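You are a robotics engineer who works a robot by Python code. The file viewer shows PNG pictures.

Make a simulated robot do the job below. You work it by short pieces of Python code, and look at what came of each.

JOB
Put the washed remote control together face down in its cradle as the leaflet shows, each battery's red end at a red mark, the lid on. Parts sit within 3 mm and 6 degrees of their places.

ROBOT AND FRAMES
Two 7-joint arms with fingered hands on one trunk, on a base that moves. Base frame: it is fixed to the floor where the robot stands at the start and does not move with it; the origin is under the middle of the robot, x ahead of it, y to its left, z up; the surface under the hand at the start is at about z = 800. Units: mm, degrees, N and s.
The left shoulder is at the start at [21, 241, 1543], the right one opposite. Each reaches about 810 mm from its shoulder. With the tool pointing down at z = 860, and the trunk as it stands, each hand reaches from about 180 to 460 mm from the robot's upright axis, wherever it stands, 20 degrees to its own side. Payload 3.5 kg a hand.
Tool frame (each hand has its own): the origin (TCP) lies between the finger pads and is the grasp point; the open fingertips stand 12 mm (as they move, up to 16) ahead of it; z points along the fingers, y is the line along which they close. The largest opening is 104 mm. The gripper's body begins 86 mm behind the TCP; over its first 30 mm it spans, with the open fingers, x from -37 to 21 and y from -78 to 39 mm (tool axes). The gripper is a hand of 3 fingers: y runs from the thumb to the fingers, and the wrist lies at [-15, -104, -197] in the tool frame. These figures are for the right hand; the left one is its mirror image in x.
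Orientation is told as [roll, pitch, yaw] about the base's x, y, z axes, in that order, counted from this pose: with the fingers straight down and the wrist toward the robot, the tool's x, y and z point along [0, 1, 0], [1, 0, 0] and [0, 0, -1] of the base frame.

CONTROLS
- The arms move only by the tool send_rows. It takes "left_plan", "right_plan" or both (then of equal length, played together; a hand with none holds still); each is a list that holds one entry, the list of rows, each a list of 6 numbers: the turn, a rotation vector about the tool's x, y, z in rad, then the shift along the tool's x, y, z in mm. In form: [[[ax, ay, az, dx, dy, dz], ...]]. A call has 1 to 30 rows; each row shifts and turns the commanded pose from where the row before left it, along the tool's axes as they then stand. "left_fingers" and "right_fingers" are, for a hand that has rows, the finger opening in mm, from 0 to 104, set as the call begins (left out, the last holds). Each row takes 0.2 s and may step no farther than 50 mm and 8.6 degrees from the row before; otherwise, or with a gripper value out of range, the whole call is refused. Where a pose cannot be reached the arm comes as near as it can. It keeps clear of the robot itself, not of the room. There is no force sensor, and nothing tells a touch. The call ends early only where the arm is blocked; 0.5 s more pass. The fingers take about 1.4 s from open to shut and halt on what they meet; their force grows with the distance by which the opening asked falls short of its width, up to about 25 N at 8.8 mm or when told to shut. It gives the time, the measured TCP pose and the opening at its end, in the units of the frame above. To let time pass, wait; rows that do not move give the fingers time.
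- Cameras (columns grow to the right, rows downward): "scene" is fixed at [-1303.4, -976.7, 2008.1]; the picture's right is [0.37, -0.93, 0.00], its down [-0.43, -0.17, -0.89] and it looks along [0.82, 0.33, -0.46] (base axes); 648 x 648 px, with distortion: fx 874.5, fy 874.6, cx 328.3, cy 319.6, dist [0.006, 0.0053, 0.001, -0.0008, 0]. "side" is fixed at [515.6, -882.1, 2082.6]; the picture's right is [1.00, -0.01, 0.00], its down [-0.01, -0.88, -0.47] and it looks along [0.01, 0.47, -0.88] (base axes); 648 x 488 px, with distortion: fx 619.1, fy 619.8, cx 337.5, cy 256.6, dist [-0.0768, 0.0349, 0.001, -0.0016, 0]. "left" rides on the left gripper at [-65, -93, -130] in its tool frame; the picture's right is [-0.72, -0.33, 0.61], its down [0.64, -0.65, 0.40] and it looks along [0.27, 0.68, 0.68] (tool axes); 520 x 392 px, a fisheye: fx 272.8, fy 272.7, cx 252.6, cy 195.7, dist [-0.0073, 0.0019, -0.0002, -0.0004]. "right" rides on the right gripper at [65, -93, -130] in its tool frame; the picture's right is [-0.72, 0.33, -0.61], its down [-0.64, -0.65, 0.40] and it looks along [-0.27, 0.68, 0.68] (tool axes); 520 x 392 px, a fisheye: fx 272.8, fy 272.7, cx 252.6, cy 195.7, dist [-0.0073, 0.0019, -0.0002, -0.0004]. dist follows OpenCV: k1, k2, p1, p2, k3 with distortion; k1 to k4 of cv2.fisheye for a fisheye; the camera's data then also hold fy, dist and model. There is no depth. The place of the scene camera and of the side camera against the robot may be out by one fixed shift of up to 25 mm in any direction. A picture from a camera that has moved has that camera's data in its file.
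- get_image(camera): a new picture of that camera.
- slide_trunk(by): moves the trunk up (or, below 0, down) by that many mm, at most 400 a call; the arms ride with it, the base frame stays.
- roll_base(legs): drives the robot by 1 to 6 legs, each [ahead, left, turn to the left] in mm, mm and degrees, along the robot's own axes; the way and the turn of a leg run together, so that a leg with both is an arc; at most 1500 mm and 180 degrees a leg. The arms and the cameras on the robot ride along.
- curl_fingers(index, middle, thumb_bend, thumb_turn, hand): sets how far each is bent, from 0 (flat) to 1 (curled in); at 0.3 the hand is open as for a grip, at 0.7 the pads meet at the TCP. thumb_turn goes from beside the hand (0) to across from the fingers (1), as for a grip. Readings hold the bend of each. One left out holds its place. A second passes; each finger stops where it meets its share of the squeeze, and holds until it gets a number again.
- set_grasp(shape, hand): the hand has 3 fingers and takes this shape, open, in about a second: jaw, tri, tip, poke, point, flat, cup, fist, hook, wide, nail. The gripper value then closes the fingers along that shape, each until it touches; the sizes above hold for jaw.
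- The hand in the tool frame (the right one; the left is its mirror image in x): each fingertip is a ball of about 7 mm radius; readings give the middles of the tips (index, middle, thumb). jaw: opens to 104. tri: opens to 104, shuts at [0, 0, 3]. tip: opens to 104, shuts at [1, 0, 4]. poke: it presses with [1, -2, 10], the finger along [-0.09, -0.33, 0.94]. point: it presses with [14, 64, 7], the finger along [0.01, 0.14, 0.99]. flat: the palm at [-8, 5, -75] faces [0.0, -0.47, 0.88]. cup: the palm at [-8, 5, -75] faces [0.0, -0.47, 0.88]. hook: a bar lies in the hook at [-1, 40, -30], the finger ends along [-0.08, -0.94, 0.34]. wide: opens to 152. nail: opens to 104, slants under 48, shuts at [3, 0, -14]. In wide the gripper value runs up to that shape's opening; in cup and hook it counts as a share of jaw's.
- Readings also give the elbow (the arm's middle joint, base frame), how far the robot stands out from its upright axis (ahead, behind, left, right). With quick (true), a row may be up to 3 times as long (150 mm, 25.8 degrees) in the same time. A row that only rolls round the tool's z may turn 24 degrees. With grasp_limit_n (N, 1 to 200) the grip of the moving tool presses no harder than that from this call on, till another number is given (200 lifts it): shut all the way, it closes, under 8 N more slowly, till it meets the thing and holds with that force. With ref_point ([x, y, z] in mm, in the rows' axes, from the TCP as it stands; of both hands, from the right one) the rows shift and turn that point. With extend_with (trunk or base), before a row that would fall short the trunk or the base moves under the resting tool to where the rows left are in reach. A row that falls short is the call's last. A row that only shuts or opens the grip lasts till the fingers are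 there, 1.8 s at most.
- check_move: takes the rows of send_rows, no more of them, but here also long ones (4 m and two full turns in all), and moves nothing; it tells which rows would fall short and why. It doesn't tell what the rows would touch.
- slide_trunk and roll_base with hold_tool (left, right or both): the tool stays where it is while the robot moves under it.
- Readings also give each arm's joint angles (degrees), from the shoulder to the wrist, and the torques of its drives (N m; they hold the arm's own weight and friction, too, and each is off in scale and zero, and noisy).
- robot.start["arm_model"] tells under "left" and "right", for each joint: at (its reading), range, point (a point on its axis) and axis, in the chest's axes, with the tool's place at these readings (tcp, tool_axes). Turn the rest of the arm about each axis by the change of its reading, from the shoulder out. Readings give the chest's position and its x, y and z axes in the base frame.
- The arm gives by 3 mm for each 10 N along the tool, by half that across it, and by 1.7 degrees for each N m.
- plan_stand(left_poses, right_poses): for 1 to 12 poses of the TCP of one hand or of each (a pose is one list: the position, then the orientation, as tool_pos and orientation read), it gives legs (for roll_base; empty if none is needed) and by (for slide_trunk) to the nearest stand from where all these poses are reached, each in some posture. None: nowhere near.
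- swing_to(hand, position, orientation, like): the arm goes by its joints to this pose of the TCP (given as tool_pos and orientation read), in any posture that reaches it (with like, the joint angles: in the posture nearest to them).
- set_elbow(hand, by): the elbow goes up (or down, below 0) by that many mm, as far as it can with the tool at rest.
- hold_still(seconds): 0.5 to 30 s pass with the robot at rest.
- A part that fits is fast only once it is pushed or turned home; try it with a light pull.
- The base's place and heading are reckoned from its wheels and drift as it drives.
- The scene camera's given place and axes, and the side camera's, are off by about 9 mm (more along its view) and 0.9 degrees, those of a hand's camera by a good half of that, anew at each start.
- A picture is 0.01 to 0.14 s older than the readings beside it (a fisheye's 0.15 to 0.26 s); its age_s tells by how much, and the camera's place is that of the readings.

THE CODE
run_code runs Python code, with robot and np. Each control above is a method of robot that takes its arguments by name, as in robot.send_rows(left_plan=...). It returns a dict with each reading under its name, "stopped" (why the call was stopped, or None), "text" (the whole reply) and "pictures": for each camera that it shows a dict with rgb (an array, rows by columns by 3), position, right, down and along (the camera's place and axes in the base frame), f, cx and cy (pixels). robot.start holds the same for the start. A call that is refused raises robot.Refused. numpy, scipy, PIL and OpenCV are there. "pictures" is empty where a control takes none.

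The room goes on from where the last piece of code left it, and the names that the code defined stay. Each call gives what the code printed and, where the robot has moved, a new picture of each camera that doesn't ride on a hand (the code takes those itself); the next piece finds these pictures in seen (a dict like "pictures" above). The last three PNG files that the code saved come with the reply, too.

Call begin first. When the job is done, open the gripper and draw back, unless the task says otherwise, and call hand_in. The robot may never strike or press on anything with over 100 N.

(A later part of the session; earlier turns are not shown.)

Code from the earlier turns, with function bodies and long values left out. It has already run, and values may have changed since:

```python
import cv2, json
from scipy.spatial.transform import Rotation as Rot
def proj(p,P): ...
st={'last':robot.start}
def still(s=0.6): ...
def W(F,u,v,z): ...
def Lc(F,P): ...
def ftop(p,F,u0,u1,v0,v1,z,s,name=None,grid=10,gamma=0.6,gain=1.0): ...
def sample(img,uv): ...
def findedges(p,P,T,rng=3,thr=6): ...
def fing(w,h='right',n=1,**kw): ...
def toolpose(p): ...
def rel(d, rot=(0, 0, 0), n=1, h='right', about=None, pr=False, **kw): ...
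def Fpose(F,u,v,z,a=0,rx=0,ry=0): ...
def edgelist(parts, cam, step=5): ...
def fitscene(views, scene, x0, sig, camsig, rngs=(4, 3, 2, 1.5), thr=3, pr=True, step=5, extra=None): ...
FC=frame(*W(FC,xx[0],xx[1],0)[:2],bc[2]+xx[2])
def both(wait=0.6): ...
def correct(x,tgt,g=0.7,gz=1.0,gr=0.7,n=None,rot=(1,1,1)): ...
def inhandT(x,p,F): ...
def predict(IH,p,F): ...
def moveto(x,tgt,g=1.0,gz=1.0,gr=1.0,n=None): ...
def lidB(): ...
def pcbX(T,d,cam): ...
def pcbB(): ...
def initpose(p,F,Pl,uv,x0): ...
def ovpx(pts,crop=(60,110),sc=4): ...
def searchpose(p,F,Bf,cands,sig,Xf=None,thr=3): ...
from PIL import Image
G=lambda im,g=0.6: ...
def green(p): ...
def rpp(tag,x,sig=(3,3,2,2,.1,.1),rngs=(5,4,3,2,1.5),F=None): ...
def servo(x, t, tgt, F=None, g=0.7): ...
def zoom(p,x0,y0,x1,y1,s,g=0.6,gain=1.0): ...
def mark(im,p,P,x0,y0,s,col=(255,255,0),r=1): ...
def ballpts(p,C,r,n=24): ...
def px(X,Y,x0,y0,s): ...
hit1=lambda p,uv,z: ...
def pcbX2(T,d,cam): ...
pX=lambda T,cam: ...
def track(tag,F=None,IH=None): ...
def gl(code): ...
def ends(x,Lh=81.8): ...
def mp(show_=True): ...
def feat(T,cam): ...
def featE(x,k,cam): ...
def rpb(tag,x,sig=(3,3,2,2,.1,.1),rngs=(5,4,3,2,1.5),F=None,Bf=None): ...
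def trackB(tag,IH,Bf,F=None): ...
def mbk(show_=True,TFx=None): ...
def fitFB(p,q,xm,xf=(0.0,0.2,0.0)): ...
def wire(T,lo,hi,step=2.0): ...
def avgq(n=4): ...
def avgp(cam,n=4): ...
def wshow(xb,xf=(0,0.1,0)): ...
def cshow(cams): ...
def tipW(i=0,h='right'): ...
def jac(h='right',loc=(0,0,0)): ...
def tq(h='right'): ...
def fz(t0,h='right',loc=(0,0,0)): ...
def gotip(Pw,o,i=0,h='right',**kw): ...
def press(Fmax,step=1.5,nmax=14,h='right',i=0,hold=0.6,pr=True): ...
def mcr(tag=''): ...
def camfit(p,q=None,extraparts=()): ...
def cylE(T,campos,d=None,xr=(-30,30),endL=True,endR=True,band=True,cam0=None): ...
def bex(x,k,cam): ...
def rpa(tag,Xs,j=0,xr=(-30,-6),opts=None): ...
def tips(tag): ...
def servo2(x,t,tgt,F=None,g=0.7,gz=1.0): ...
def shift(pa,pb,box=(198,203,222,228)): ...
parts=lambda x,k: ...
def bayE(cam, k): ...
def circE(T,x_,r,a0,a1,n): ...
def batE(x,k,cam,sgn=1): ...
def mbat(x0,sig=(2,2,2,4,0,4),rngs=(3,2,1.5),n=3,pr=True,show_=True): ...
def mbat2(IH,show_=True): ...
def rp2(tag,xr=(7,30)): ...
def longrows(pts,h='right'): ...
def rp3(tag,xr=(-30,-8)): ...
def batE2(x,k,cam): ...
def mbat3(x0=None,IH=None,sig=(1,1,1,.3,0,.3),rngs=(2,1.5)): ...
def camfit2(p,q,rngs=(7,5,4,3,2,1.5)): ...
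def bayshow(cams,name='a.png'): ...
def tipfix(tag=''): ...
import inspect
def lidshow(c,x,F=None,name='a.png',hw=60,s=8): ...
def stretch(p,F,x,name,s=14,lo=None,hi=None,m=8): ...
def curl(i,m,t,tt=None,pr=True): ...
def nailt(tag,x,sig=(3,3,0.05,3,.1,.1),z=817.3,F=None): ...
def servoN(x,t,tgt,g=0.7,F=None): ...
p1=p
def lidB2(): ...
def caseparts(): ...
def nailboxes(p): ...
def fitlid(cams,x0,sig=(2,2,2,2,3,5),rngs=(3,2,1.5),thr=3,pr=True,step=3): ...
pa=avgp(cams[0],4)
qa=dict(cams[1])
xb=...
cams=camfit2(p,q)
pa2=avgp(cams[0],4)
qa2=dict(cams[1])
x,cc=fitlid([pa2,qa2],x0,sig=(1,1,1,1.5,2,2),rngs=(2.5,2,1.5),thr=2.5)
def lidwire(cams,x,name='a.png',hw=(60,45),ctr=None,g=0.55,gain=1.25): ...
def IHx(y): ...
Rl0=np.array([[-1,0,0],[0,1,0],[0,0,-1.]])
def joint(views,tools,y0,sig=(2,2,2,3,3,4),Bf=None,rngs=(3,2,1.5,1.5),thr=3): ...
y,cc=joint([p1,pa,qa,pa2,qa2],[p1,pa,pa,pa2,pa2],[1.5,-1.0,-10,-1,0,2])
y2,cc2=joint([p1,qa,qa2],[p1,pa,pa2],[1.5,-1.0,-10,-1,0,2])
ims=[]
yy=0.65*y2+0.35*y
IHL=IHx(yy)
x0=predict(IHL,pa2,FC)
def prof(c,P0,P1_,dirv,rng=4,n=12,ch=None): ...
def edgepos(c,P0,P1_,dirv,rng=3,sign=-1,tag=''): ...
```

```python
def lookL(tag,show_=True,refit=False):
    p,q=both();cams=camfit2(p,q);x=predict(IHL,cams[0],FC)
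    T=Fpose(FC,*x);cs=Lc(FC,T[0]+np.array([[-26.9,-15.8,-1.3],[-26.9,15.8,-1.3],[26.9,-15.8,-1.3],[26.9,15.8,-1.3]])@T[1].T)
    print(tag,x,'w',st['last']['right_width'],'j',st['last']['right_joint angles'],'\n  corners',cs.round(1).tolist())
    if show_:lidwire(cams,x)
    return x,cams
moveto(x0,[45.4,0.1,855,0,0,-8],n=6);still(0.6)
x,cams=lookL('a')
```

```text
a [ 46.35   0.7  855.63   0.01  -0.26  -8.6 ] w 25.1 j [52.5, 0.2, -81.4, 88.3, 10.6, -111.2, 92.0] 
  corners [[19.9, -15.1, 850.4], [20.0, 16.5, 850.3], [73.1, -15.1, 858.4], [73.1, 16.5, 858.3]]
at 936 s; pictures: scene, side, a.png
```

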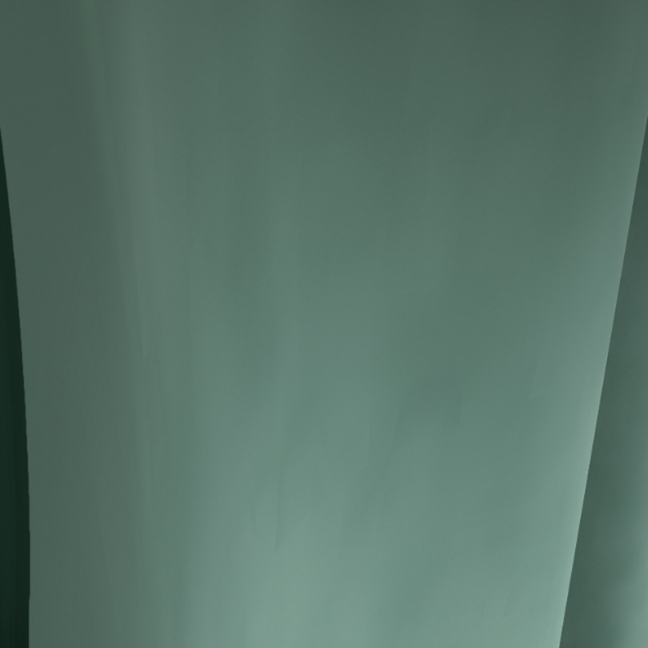

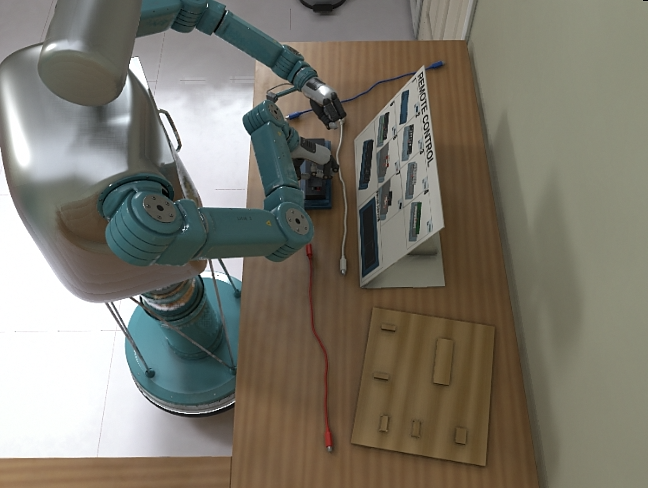

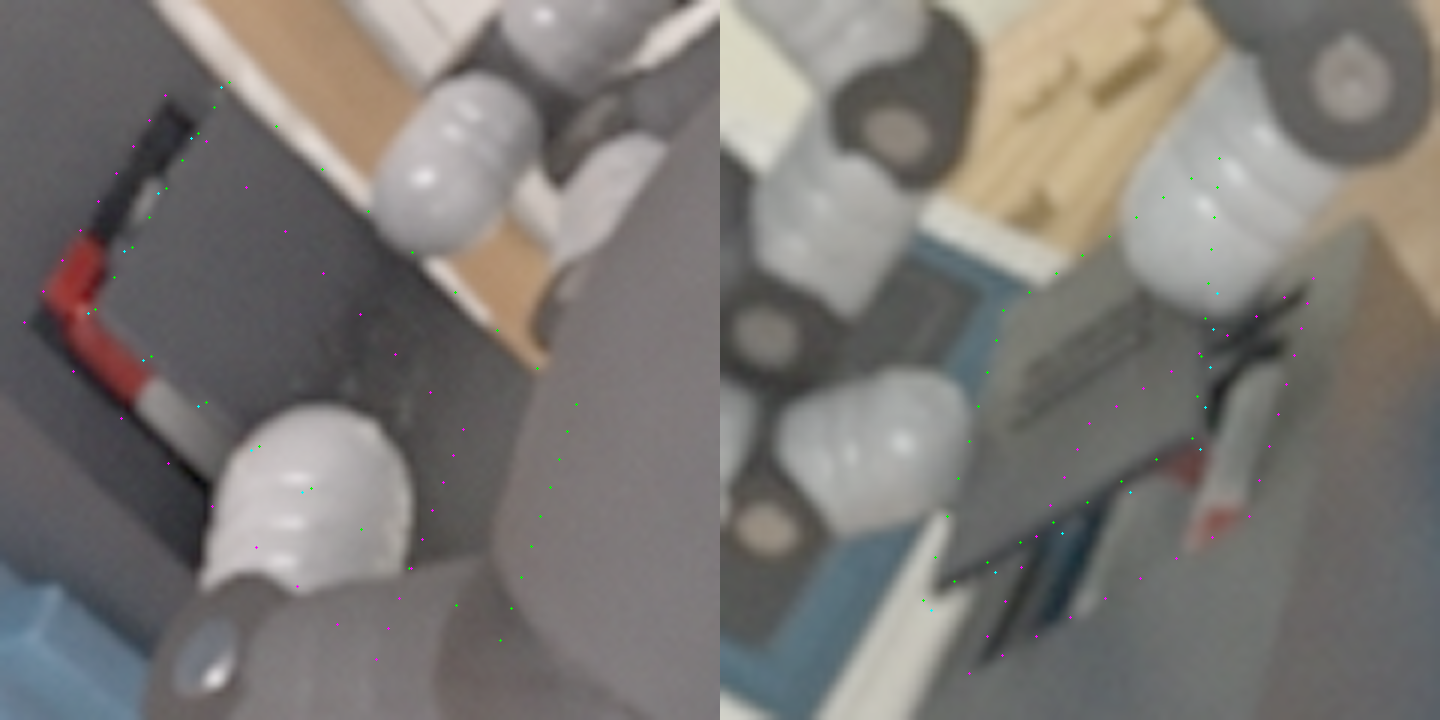

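```python
print([j['range'] for j in robot.start['arm_model']['right']['joints']] if 'joints' in robot.start['arm_model']['right'] else robot.start['arm_model']['right'])
t0=tq('right')
correct(x,[45.3,0.1,852,0,0,-8.6],g=0.8,gr=0);still(0.6)
x,cams=lookL('b');print(fz(t0))
```

```text
{'at': [8.15, 68.57, -37.12, 111.38, 29.98, -45.49, 49.8], 'range': [[-66.0, 170.0], [-23.0, 147.0], [-147.0, 147.0], [2.0, 144.0], [-164.0, 164.0], [-115.0, 115.0], [-172.0, 172.0]], 'point': [[20.0, -173.5, 0.0], [20.0, -240.5, 0.0], [24.7, -324.7, -32.7], [60.6, -514.9, -121.8], [141.5, -489.0, -161.2], [291.1, -385.9, -214.3], [324.3, -385.9, -258.1]], 'axis': [[0.0, -1.0, 0.0], [-0.9899, 0.0, -0.1418], [0.0518, -0.9308, -0.3617], [0.4922, -0.2914, 0.8203], [0.7903, 0.5447, -0.2807], [0.6087, -0.6454, 0.4614], [0.6041, 0.0, -0.7969]], 'slides': [False, False, False, False, False, False, False], 'tcp': [396.1, -370.8, -411.3], 'tool_axes': [[0.0, 1.0, 0.0], [1.0, 0.0, 0.0028], [0.0028, 0.0, -1.0]]}
b [ 46.29   0.12 851.3    0.    -0.2   -8.53] w 25.1 j [52.2, 0.1, -81.7, 87.8, 10.3, -110.6, 92.1] 
  corners [[19.9, -15.7, 846.1], [19.9, 15.9, 846.0], [73.1, -15.7, 854.1], [73.1, 15.9, 854.0]]
[ 1.06 -0.29 -0.47]
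at 938 s; pictures: scene, side, a.png
```

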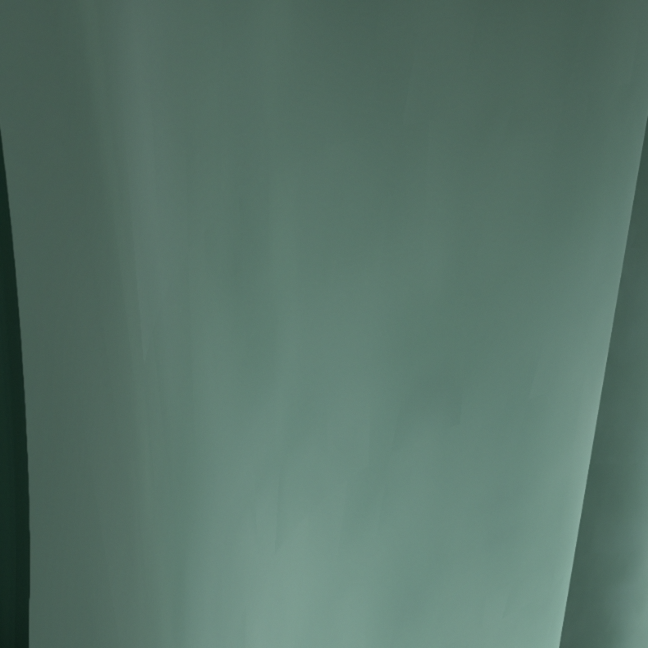

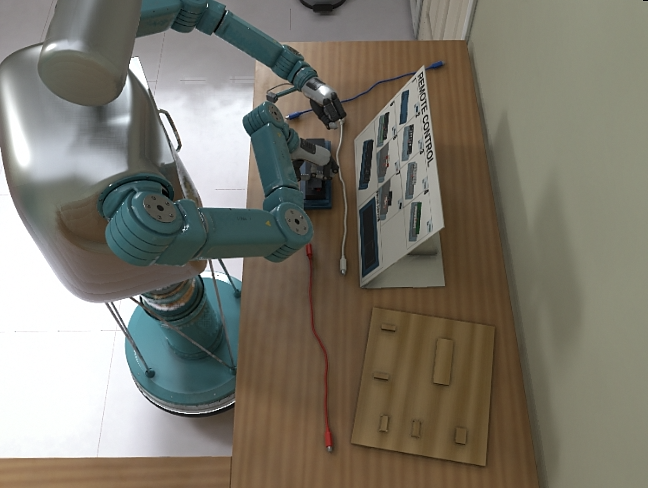

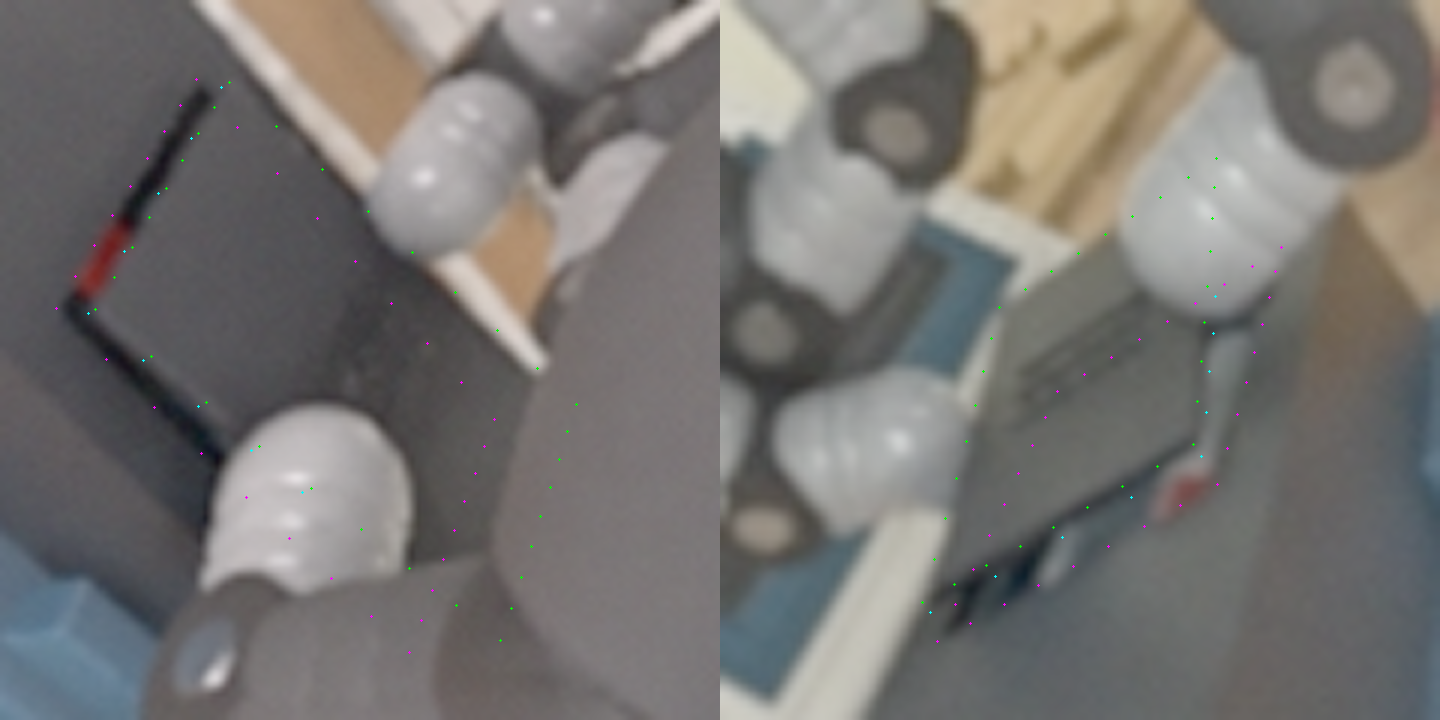

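```python
correct(x,[45.3,0.1,849.8,0,0,-8.6],g=1.0,gr=0);still(0.6)
x,cams=lookL('c');print(fz(t0))
```

```text
c [ 44.91  -0.19 849.69   0.05  -0.22  -8.44] w 25.1 j [52.1, -0.1, -81.7, 87.2, 10.2, -110.3, 92.2] 
  corners [[18.5, -16.0, 844.5], [18.5, 15.6, 844.4], [71.7, -16.0, 852.4], [71.7, 15.6, 852.3]]
[ 0.37  0.09 -0.09]
at 939 s; pictures: scene, side, a.png
```

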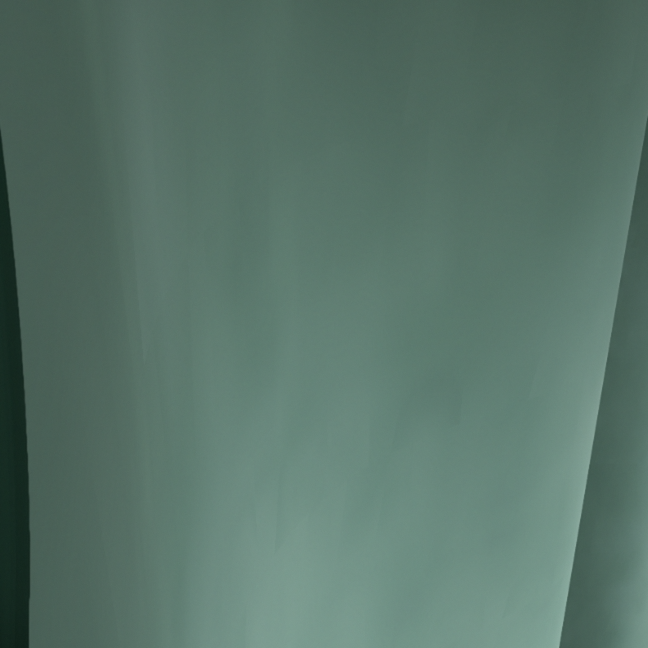

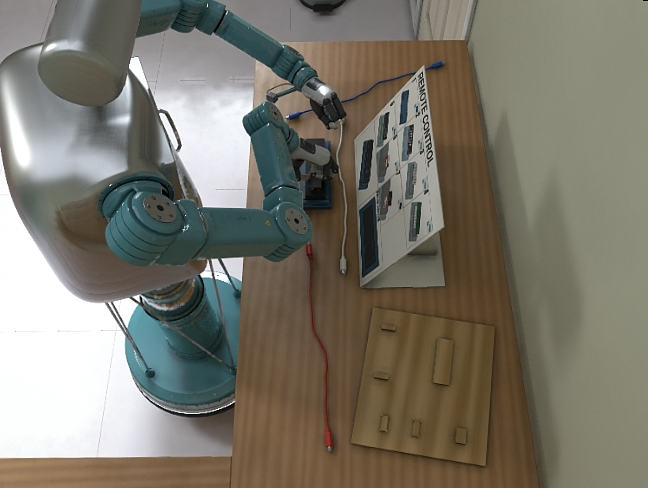

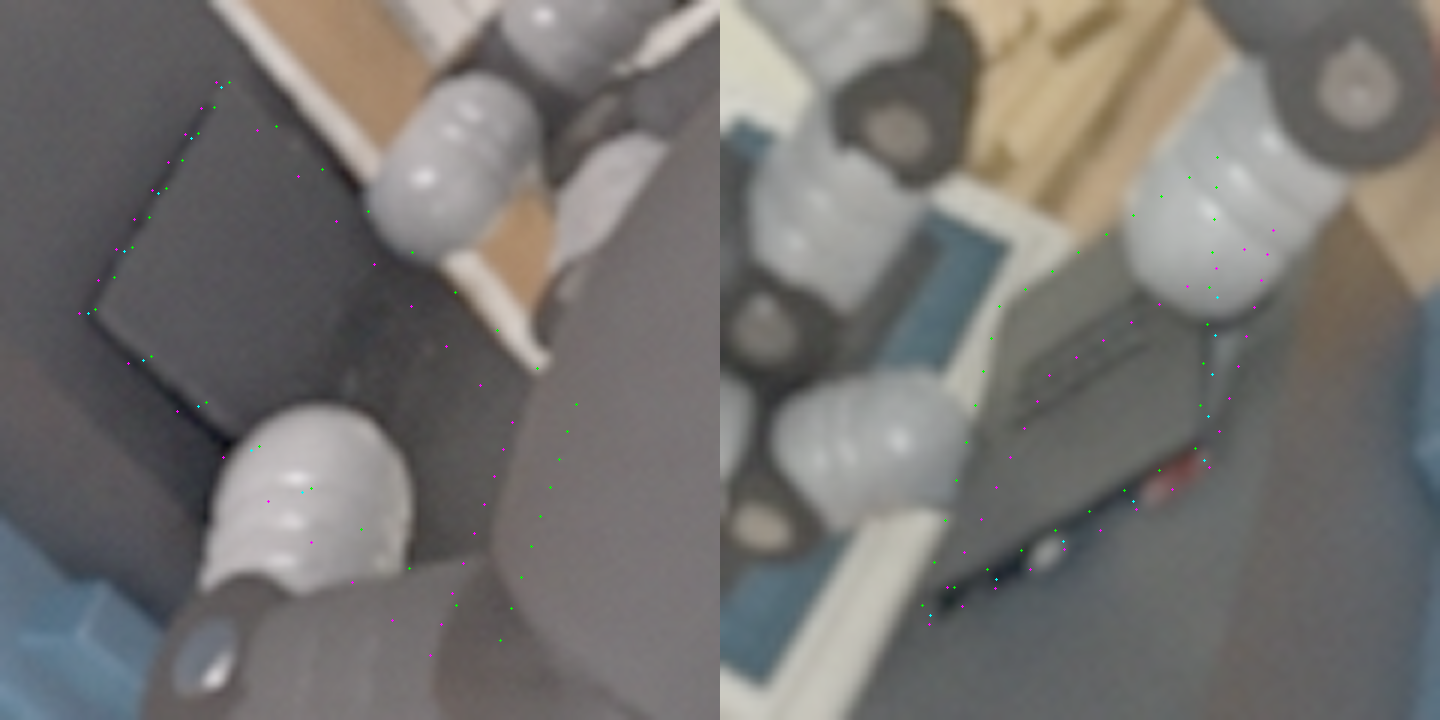

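```python
pC=cams[0]
correct(x,[45.4,0.1,848.4,0,0,-8.6],g=1.0,gr=0);still(0.6)
x,cams=lookL('d');print(fz(t0),st['last']['right_fingertips'],shift(pC,cams[0],box=(225,225,262,275)))
```

```text
d [ 44.87  -0.25 848.85   0.02  -0.21  -8.53] w 25.1 j [52.0, -0.1, -81.8, 87.1, 10.2, -110.2, 92.2] 
  corners [[18.5, -16.1, 843.6], [18.5, 15.5, 843.5], [71.7, -16.0, 851.6], [71.7, 15.6, 851.5]]
[ 0.64 -0.29  0.06] [[1.9, 20.2, -13.9], [-9.4, -3.4, -56.1], [2.6, -20.2, -14.7]] (np.float64(0.0), np.float64(0.0), 1.0)
at 941 s; pictures: scene, side, a.png
```

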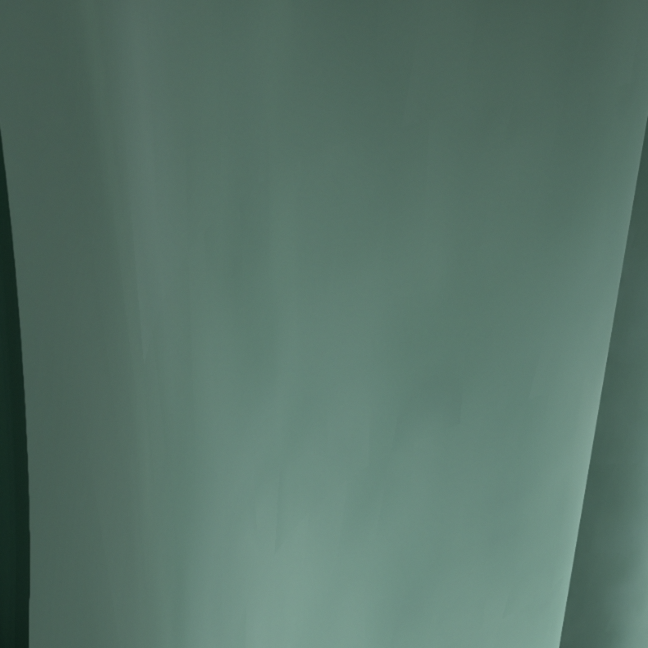

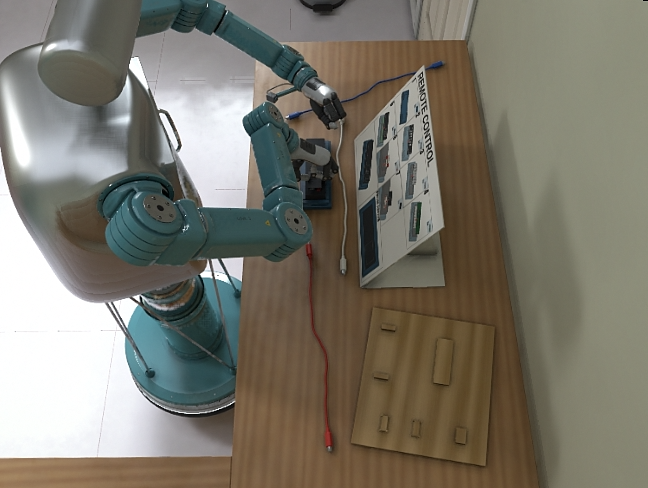

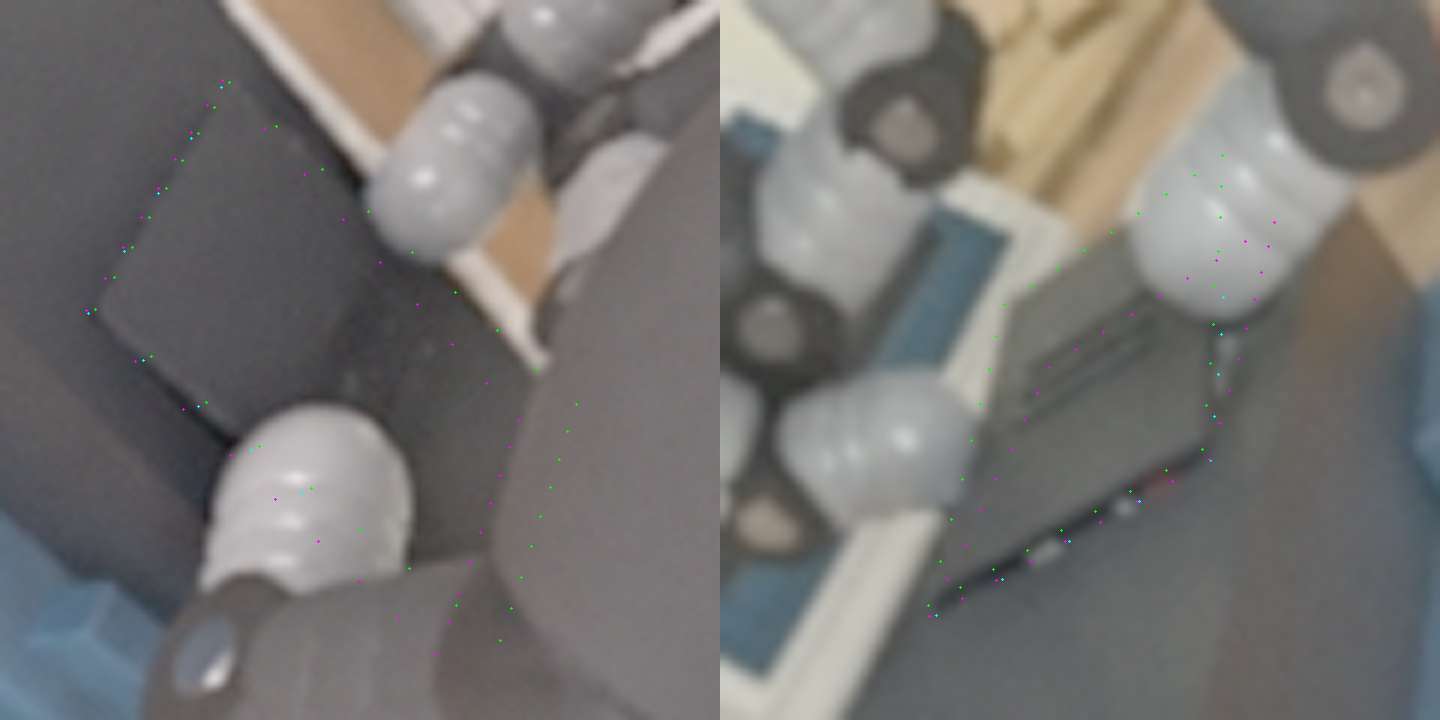

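```python
rel(1.0*FC[1]+0.8*FC[2]+np.array([0,0,-0.5]),n=1);still(0.6)
x,cams=lookL('e');print(fz(t0),st['last']['right_fingertips'],shift(pC,cams[0],box=(225,225,262,275)))
```

```text
e [ 46.72   0.5  847.93  -0.01  -0.19  -8.54] w 25.1 j [51.9, 0.2, -81.8, 87.4, 10.1, -110.1, 92.2] 
  corners [[20.3, -15.3, 842.7], [20.3, 16.3, 842.6], [73.5, -15.3, 850.7], [73.5, 16.3, 850.6]]
[ 0.78 -0.8  -0.26] [[1.9, 20.2, -13.9], [-9.4, -3.4, -56.1], [2.6, -20.2, -14.7]] (np.float64(-0.25), np.float64(-0.25), 1.0)
at 943 s; pictures: scene, side, a.png
```

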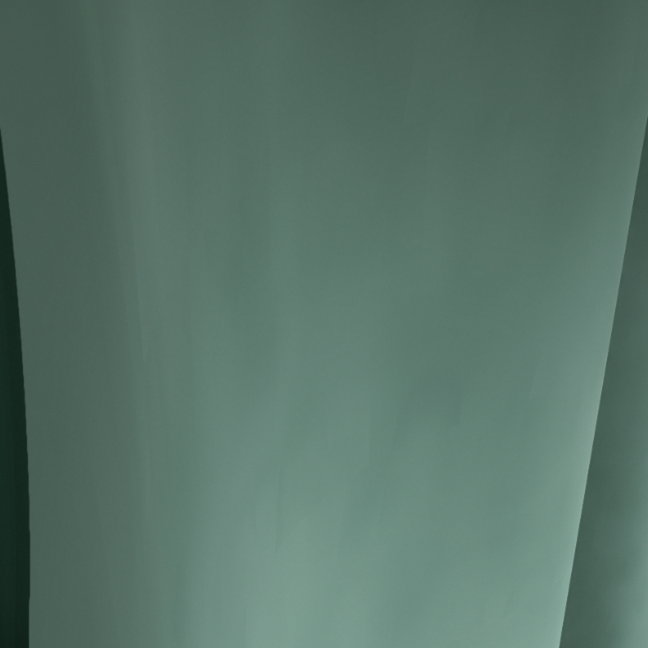

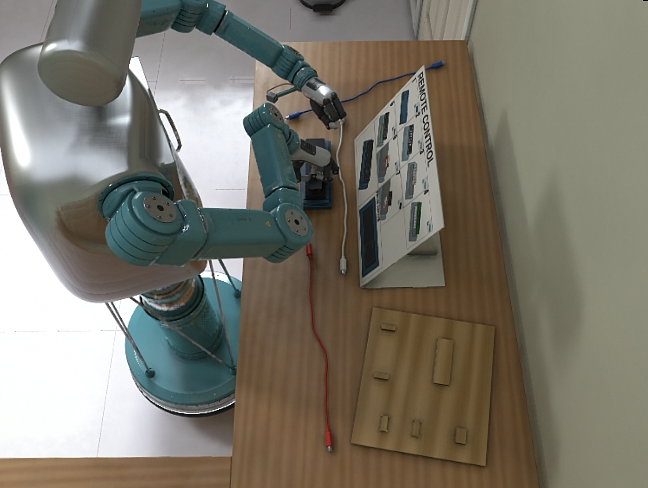

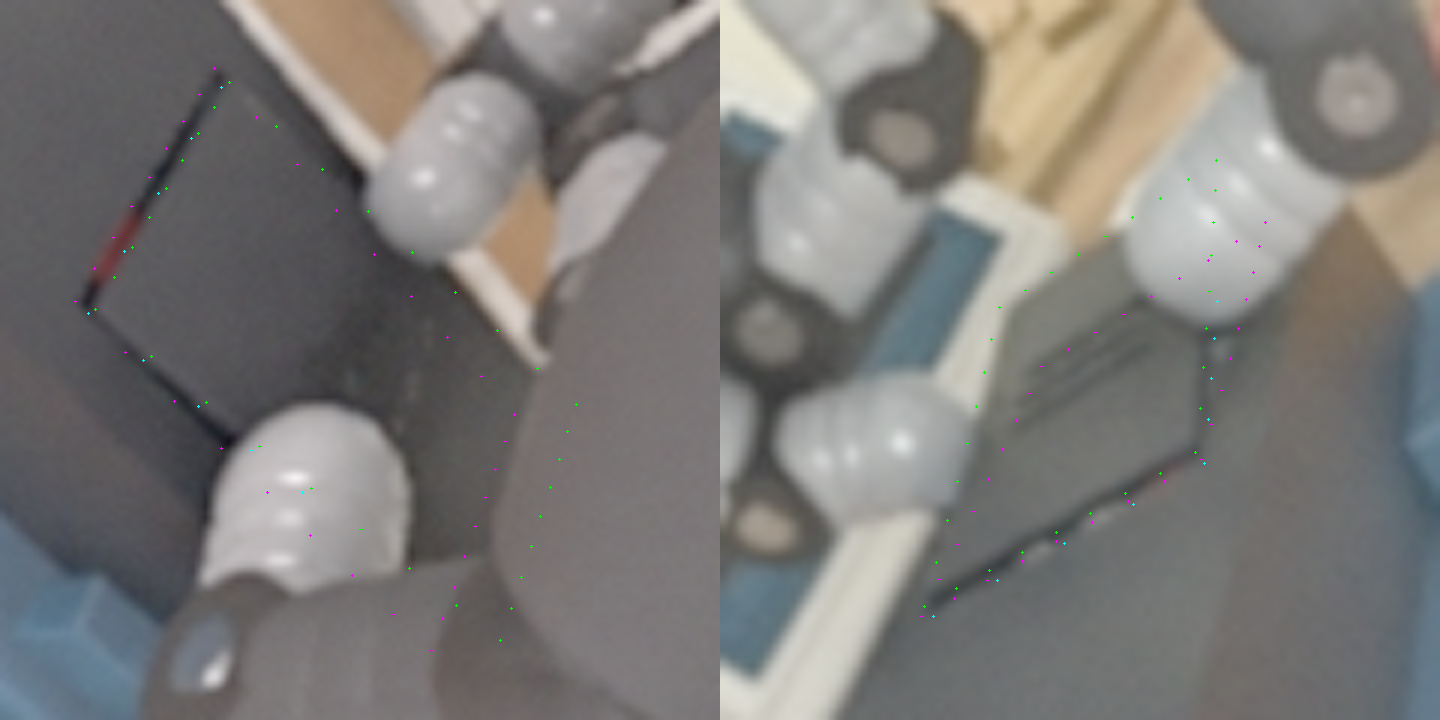

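```python
rel(-0.95*FC[1],n=1);still(0.6)
x,cams=lookL('f');print(fz(t0),st['last']['right_fingertips'],shift(pC,cams[0],box=(225,225,262,275)))
```

```text
f [ 45.55   1.01 848.1   -0.03  -0.14  -8.63] w 25.1 j [52.0, 0.0, -81.7, 87.0, 10.1, -109.9, 92.1] 
  corners [[19.1, -14.8, 842.8], [19.2, 16.8, 842.7], [72.3, -14.8, 850.9], [72.4, 16.8, 850.8]]
[ 0.16 -0.5   0.32] [[1.9, 20.2, -13.9], [-9.4, -3.4, -56.1], [2.6, -20.2, -14.7]] (np.float64(0.0), np.float64(-0.25), 1.0)
at 944 s; pictures: scene, side, a.png
```

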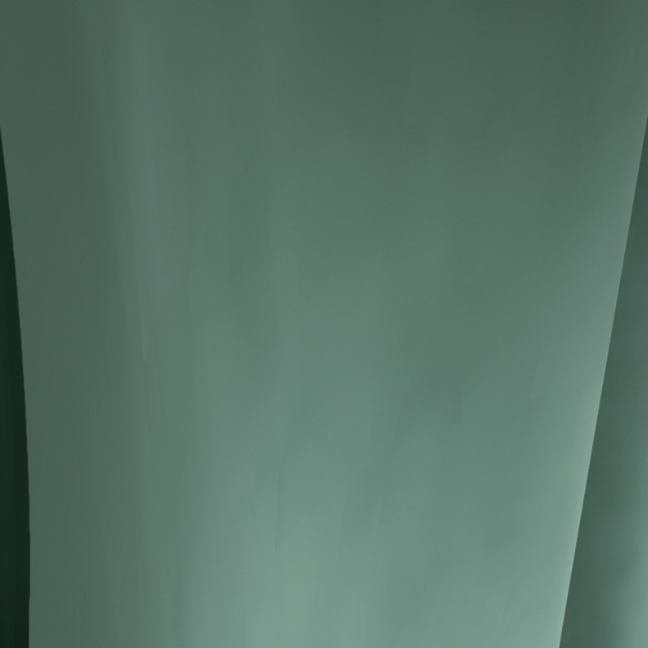

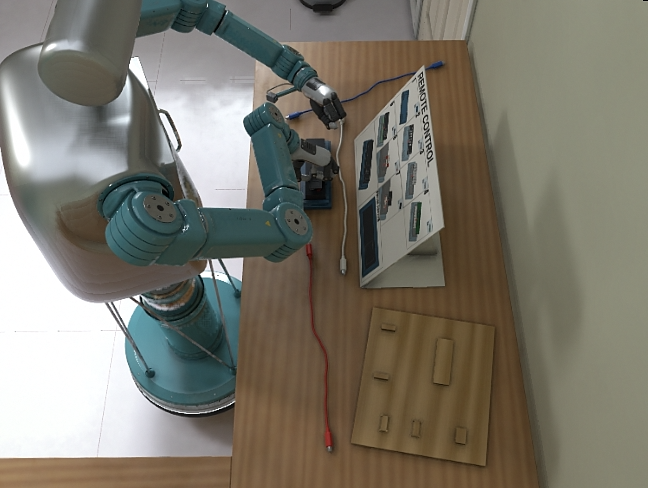

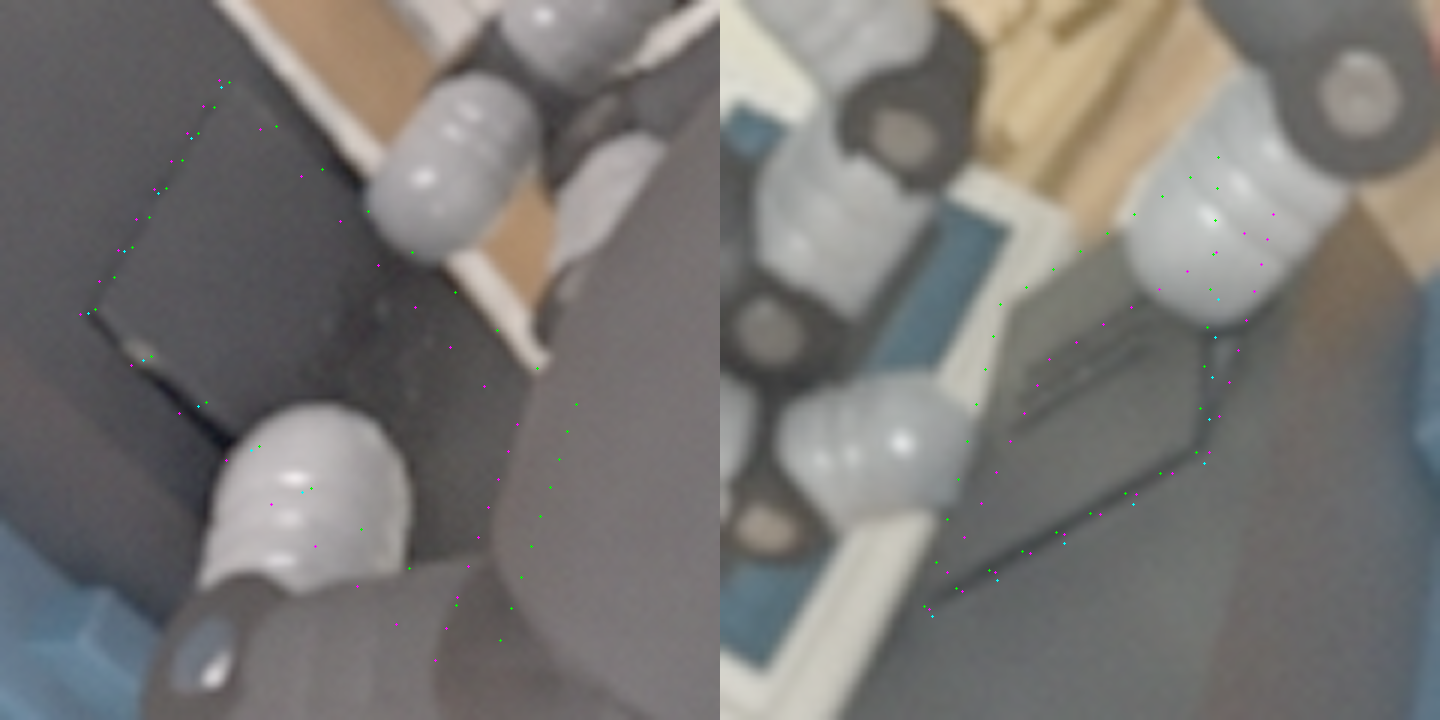

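```python
pF=cams
rel(-0.2*FC[2]+np.array([0,0,-0.9]),n=1);still(0.6)
x,cams=lookL('g');print(fz(t0),st['last']['right_fingertips'],shift(pC,cams[0],box=(225,225,262,275)))
lidwire(cams,x,name='b.png',hw=(60,45),g=0.9,gain=3.0)
```

```text
g [ 45.51   0.99 848.08  -0.03  -0.14  -8.62] w 25.1 j [52.0, 0.0, -81.7, 87.0, 10.1, -109.9, 92.1] 
  corners [[19.1, -14.8, 842.8], [19.1, 16.8, 842.7], [72.3, -14.8, 850.9], [72.3, 16.8, 850.8]]
[ 0.36 -0.41 -0.11] [[1.9, 20.2, -13.9], [-9.4, -3.4, -56.1], [2.6, -20.2, -14.7]] (np.float64(0.0), np.float64(-0.25), 1.0)
at 946 s; pictures: scene, side, a.png, b.png
```

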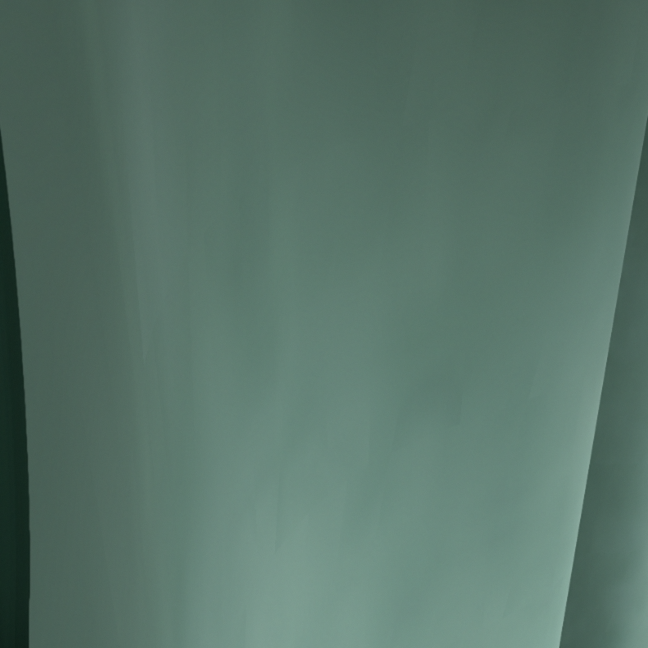

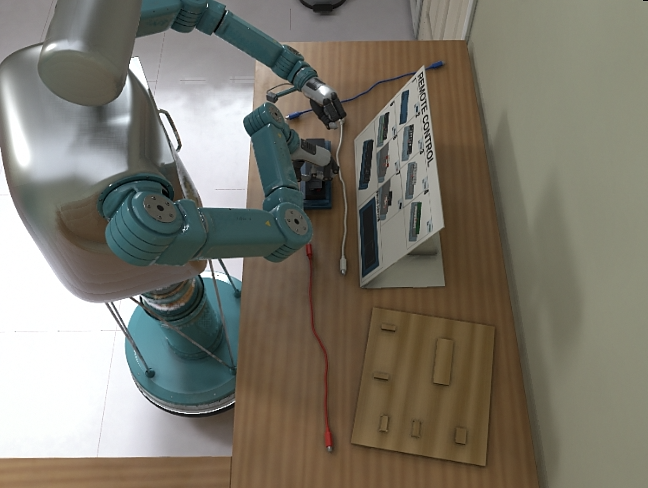

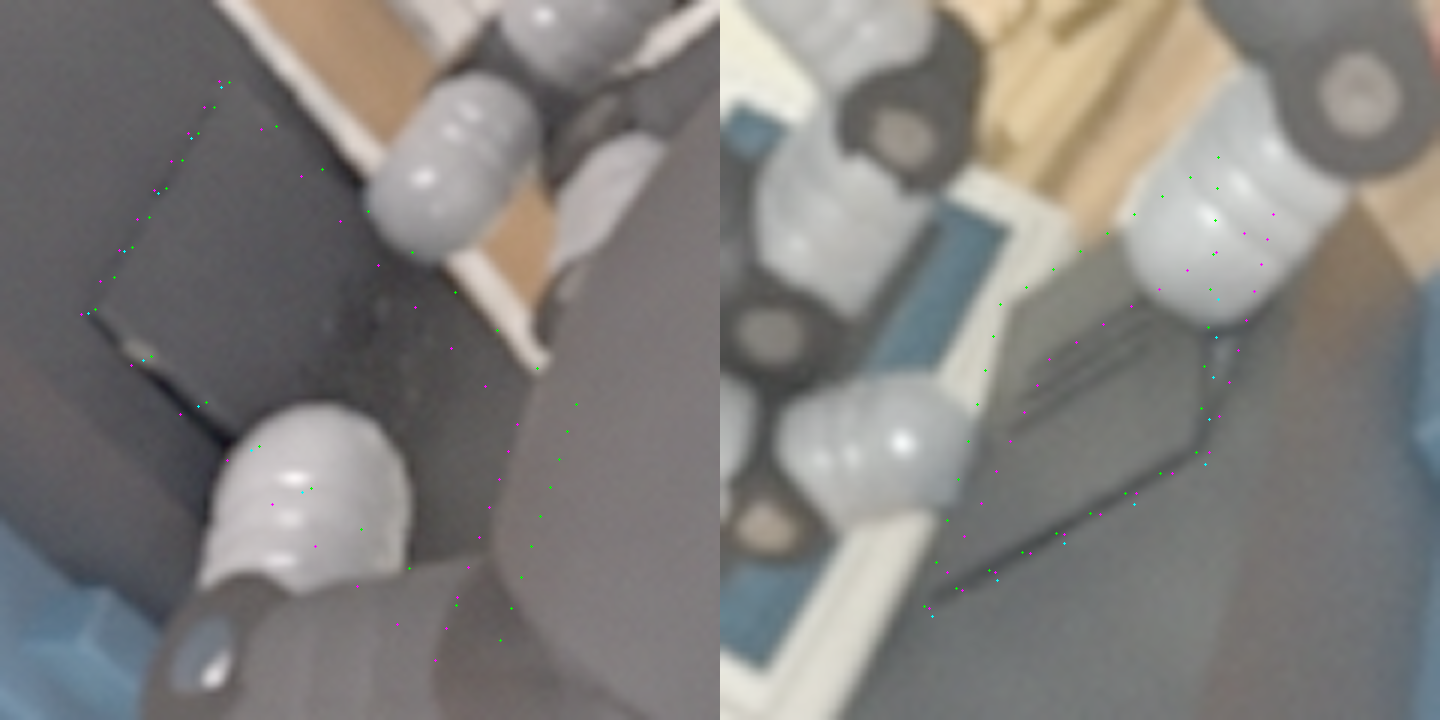

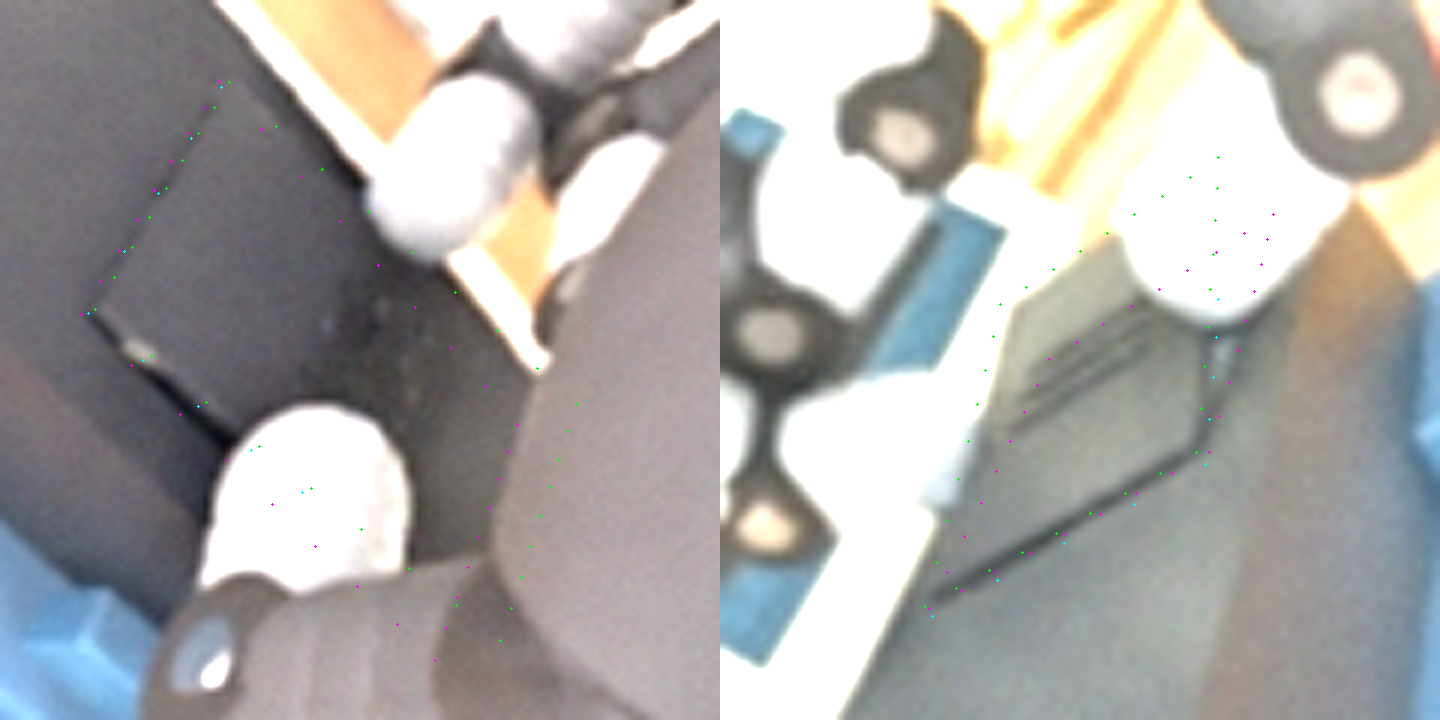

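```python
rel(-0.55*FC[2]+np.array([0,0,-1.3]),n=1);still(0.6)
x,cams=lookL('h');print(fz(t0),st['last']['right_fingertips'],shift(pC,cams[0],box=(225,225,262,275)))
lidwire(cams,x,name='a.png',hw=(60,45),g=0.8,gain=2.4)
```

```text
h [ 45.44  -0.07 847.11  -0.04  -0.06  -8.48] w 25.2 j [51.8, -0.1, -81.9, 86.8, 9.9, -109.8, 92.3] 
  corners [[19.0, -15.9, 841.9], [19.0, 15.7, 841.8], [72.2, -15.9, 849.8], [72.2, 15.7, 849.8]]
[ 1.32 -0.7   1.93] [[1.9, 20.2, -13.9], [-9.4, -3.4, -56.1], [2.6, -20.2, -14.7]] (np.float64(-0.25), np.float64(0.0), 1.0)
at 947 s; pictures: scene, side, a.png
```

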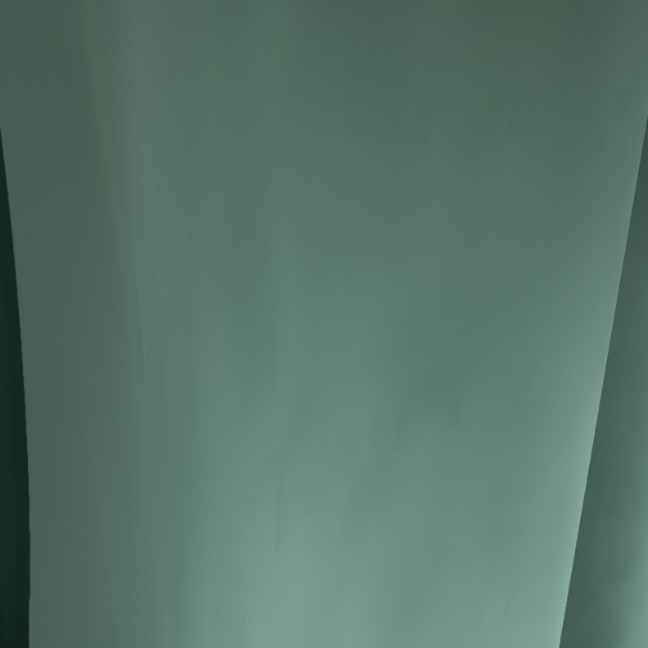

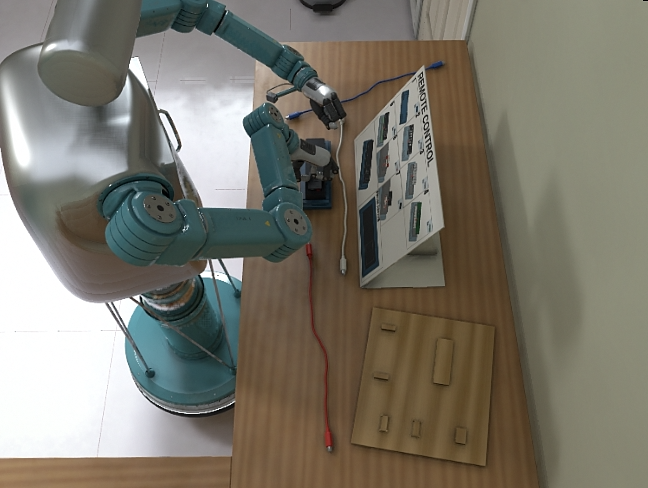

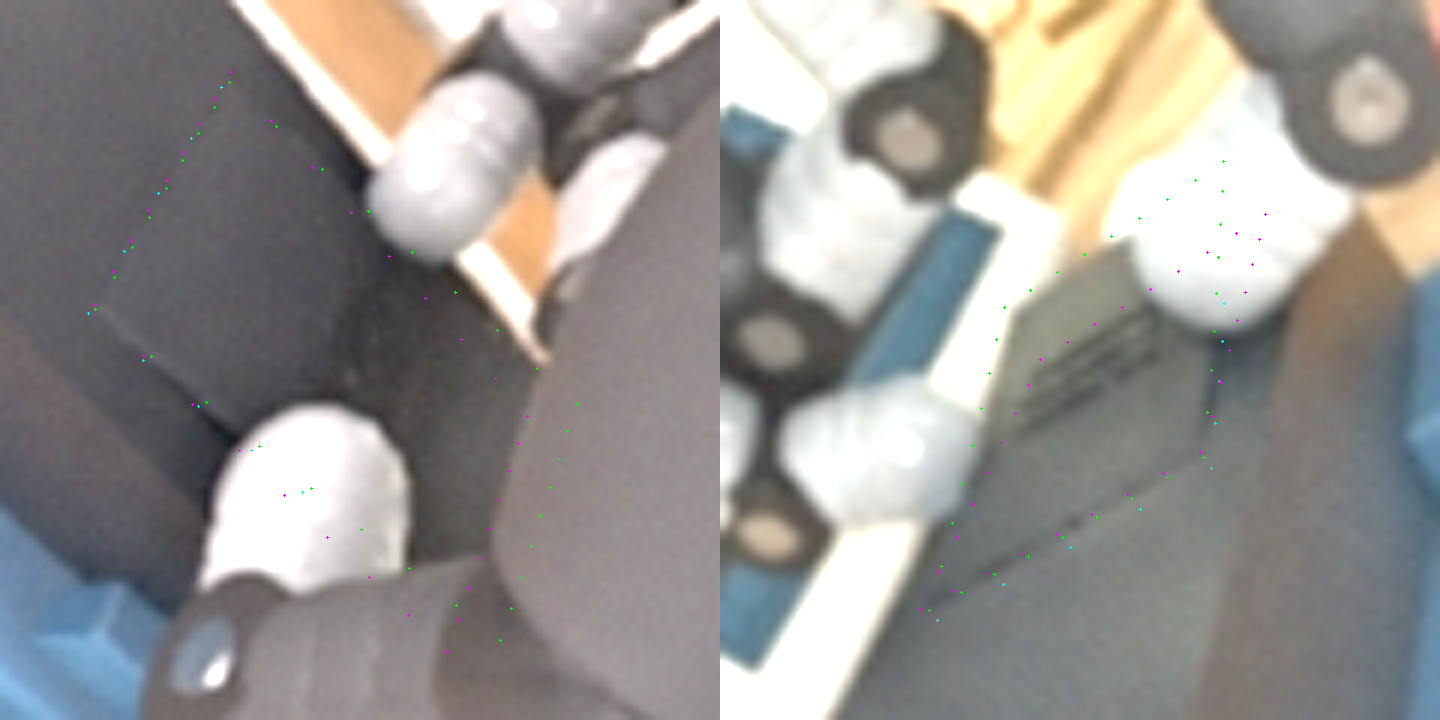

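```python
fing(35,n=4);still(0.7);print(st['last']['right_fingertips'],st['last']['right_width'],fz(t0))
p,q=both();cams=camfit2(p,q)
lidwire(cams,[45.4,0,843.6,0,0,0],name='a.png',hw=(60,45),g=0.8,gain=2.4)
```

```text
[[1.8, 25.0, -13.2], [-9.4, -3.4, -56.1], [0.7, -25.0, -14.6]] 35.4 [-0.75  0.23  2.77]
at 951 s; pictures: scene, side, a.png
```

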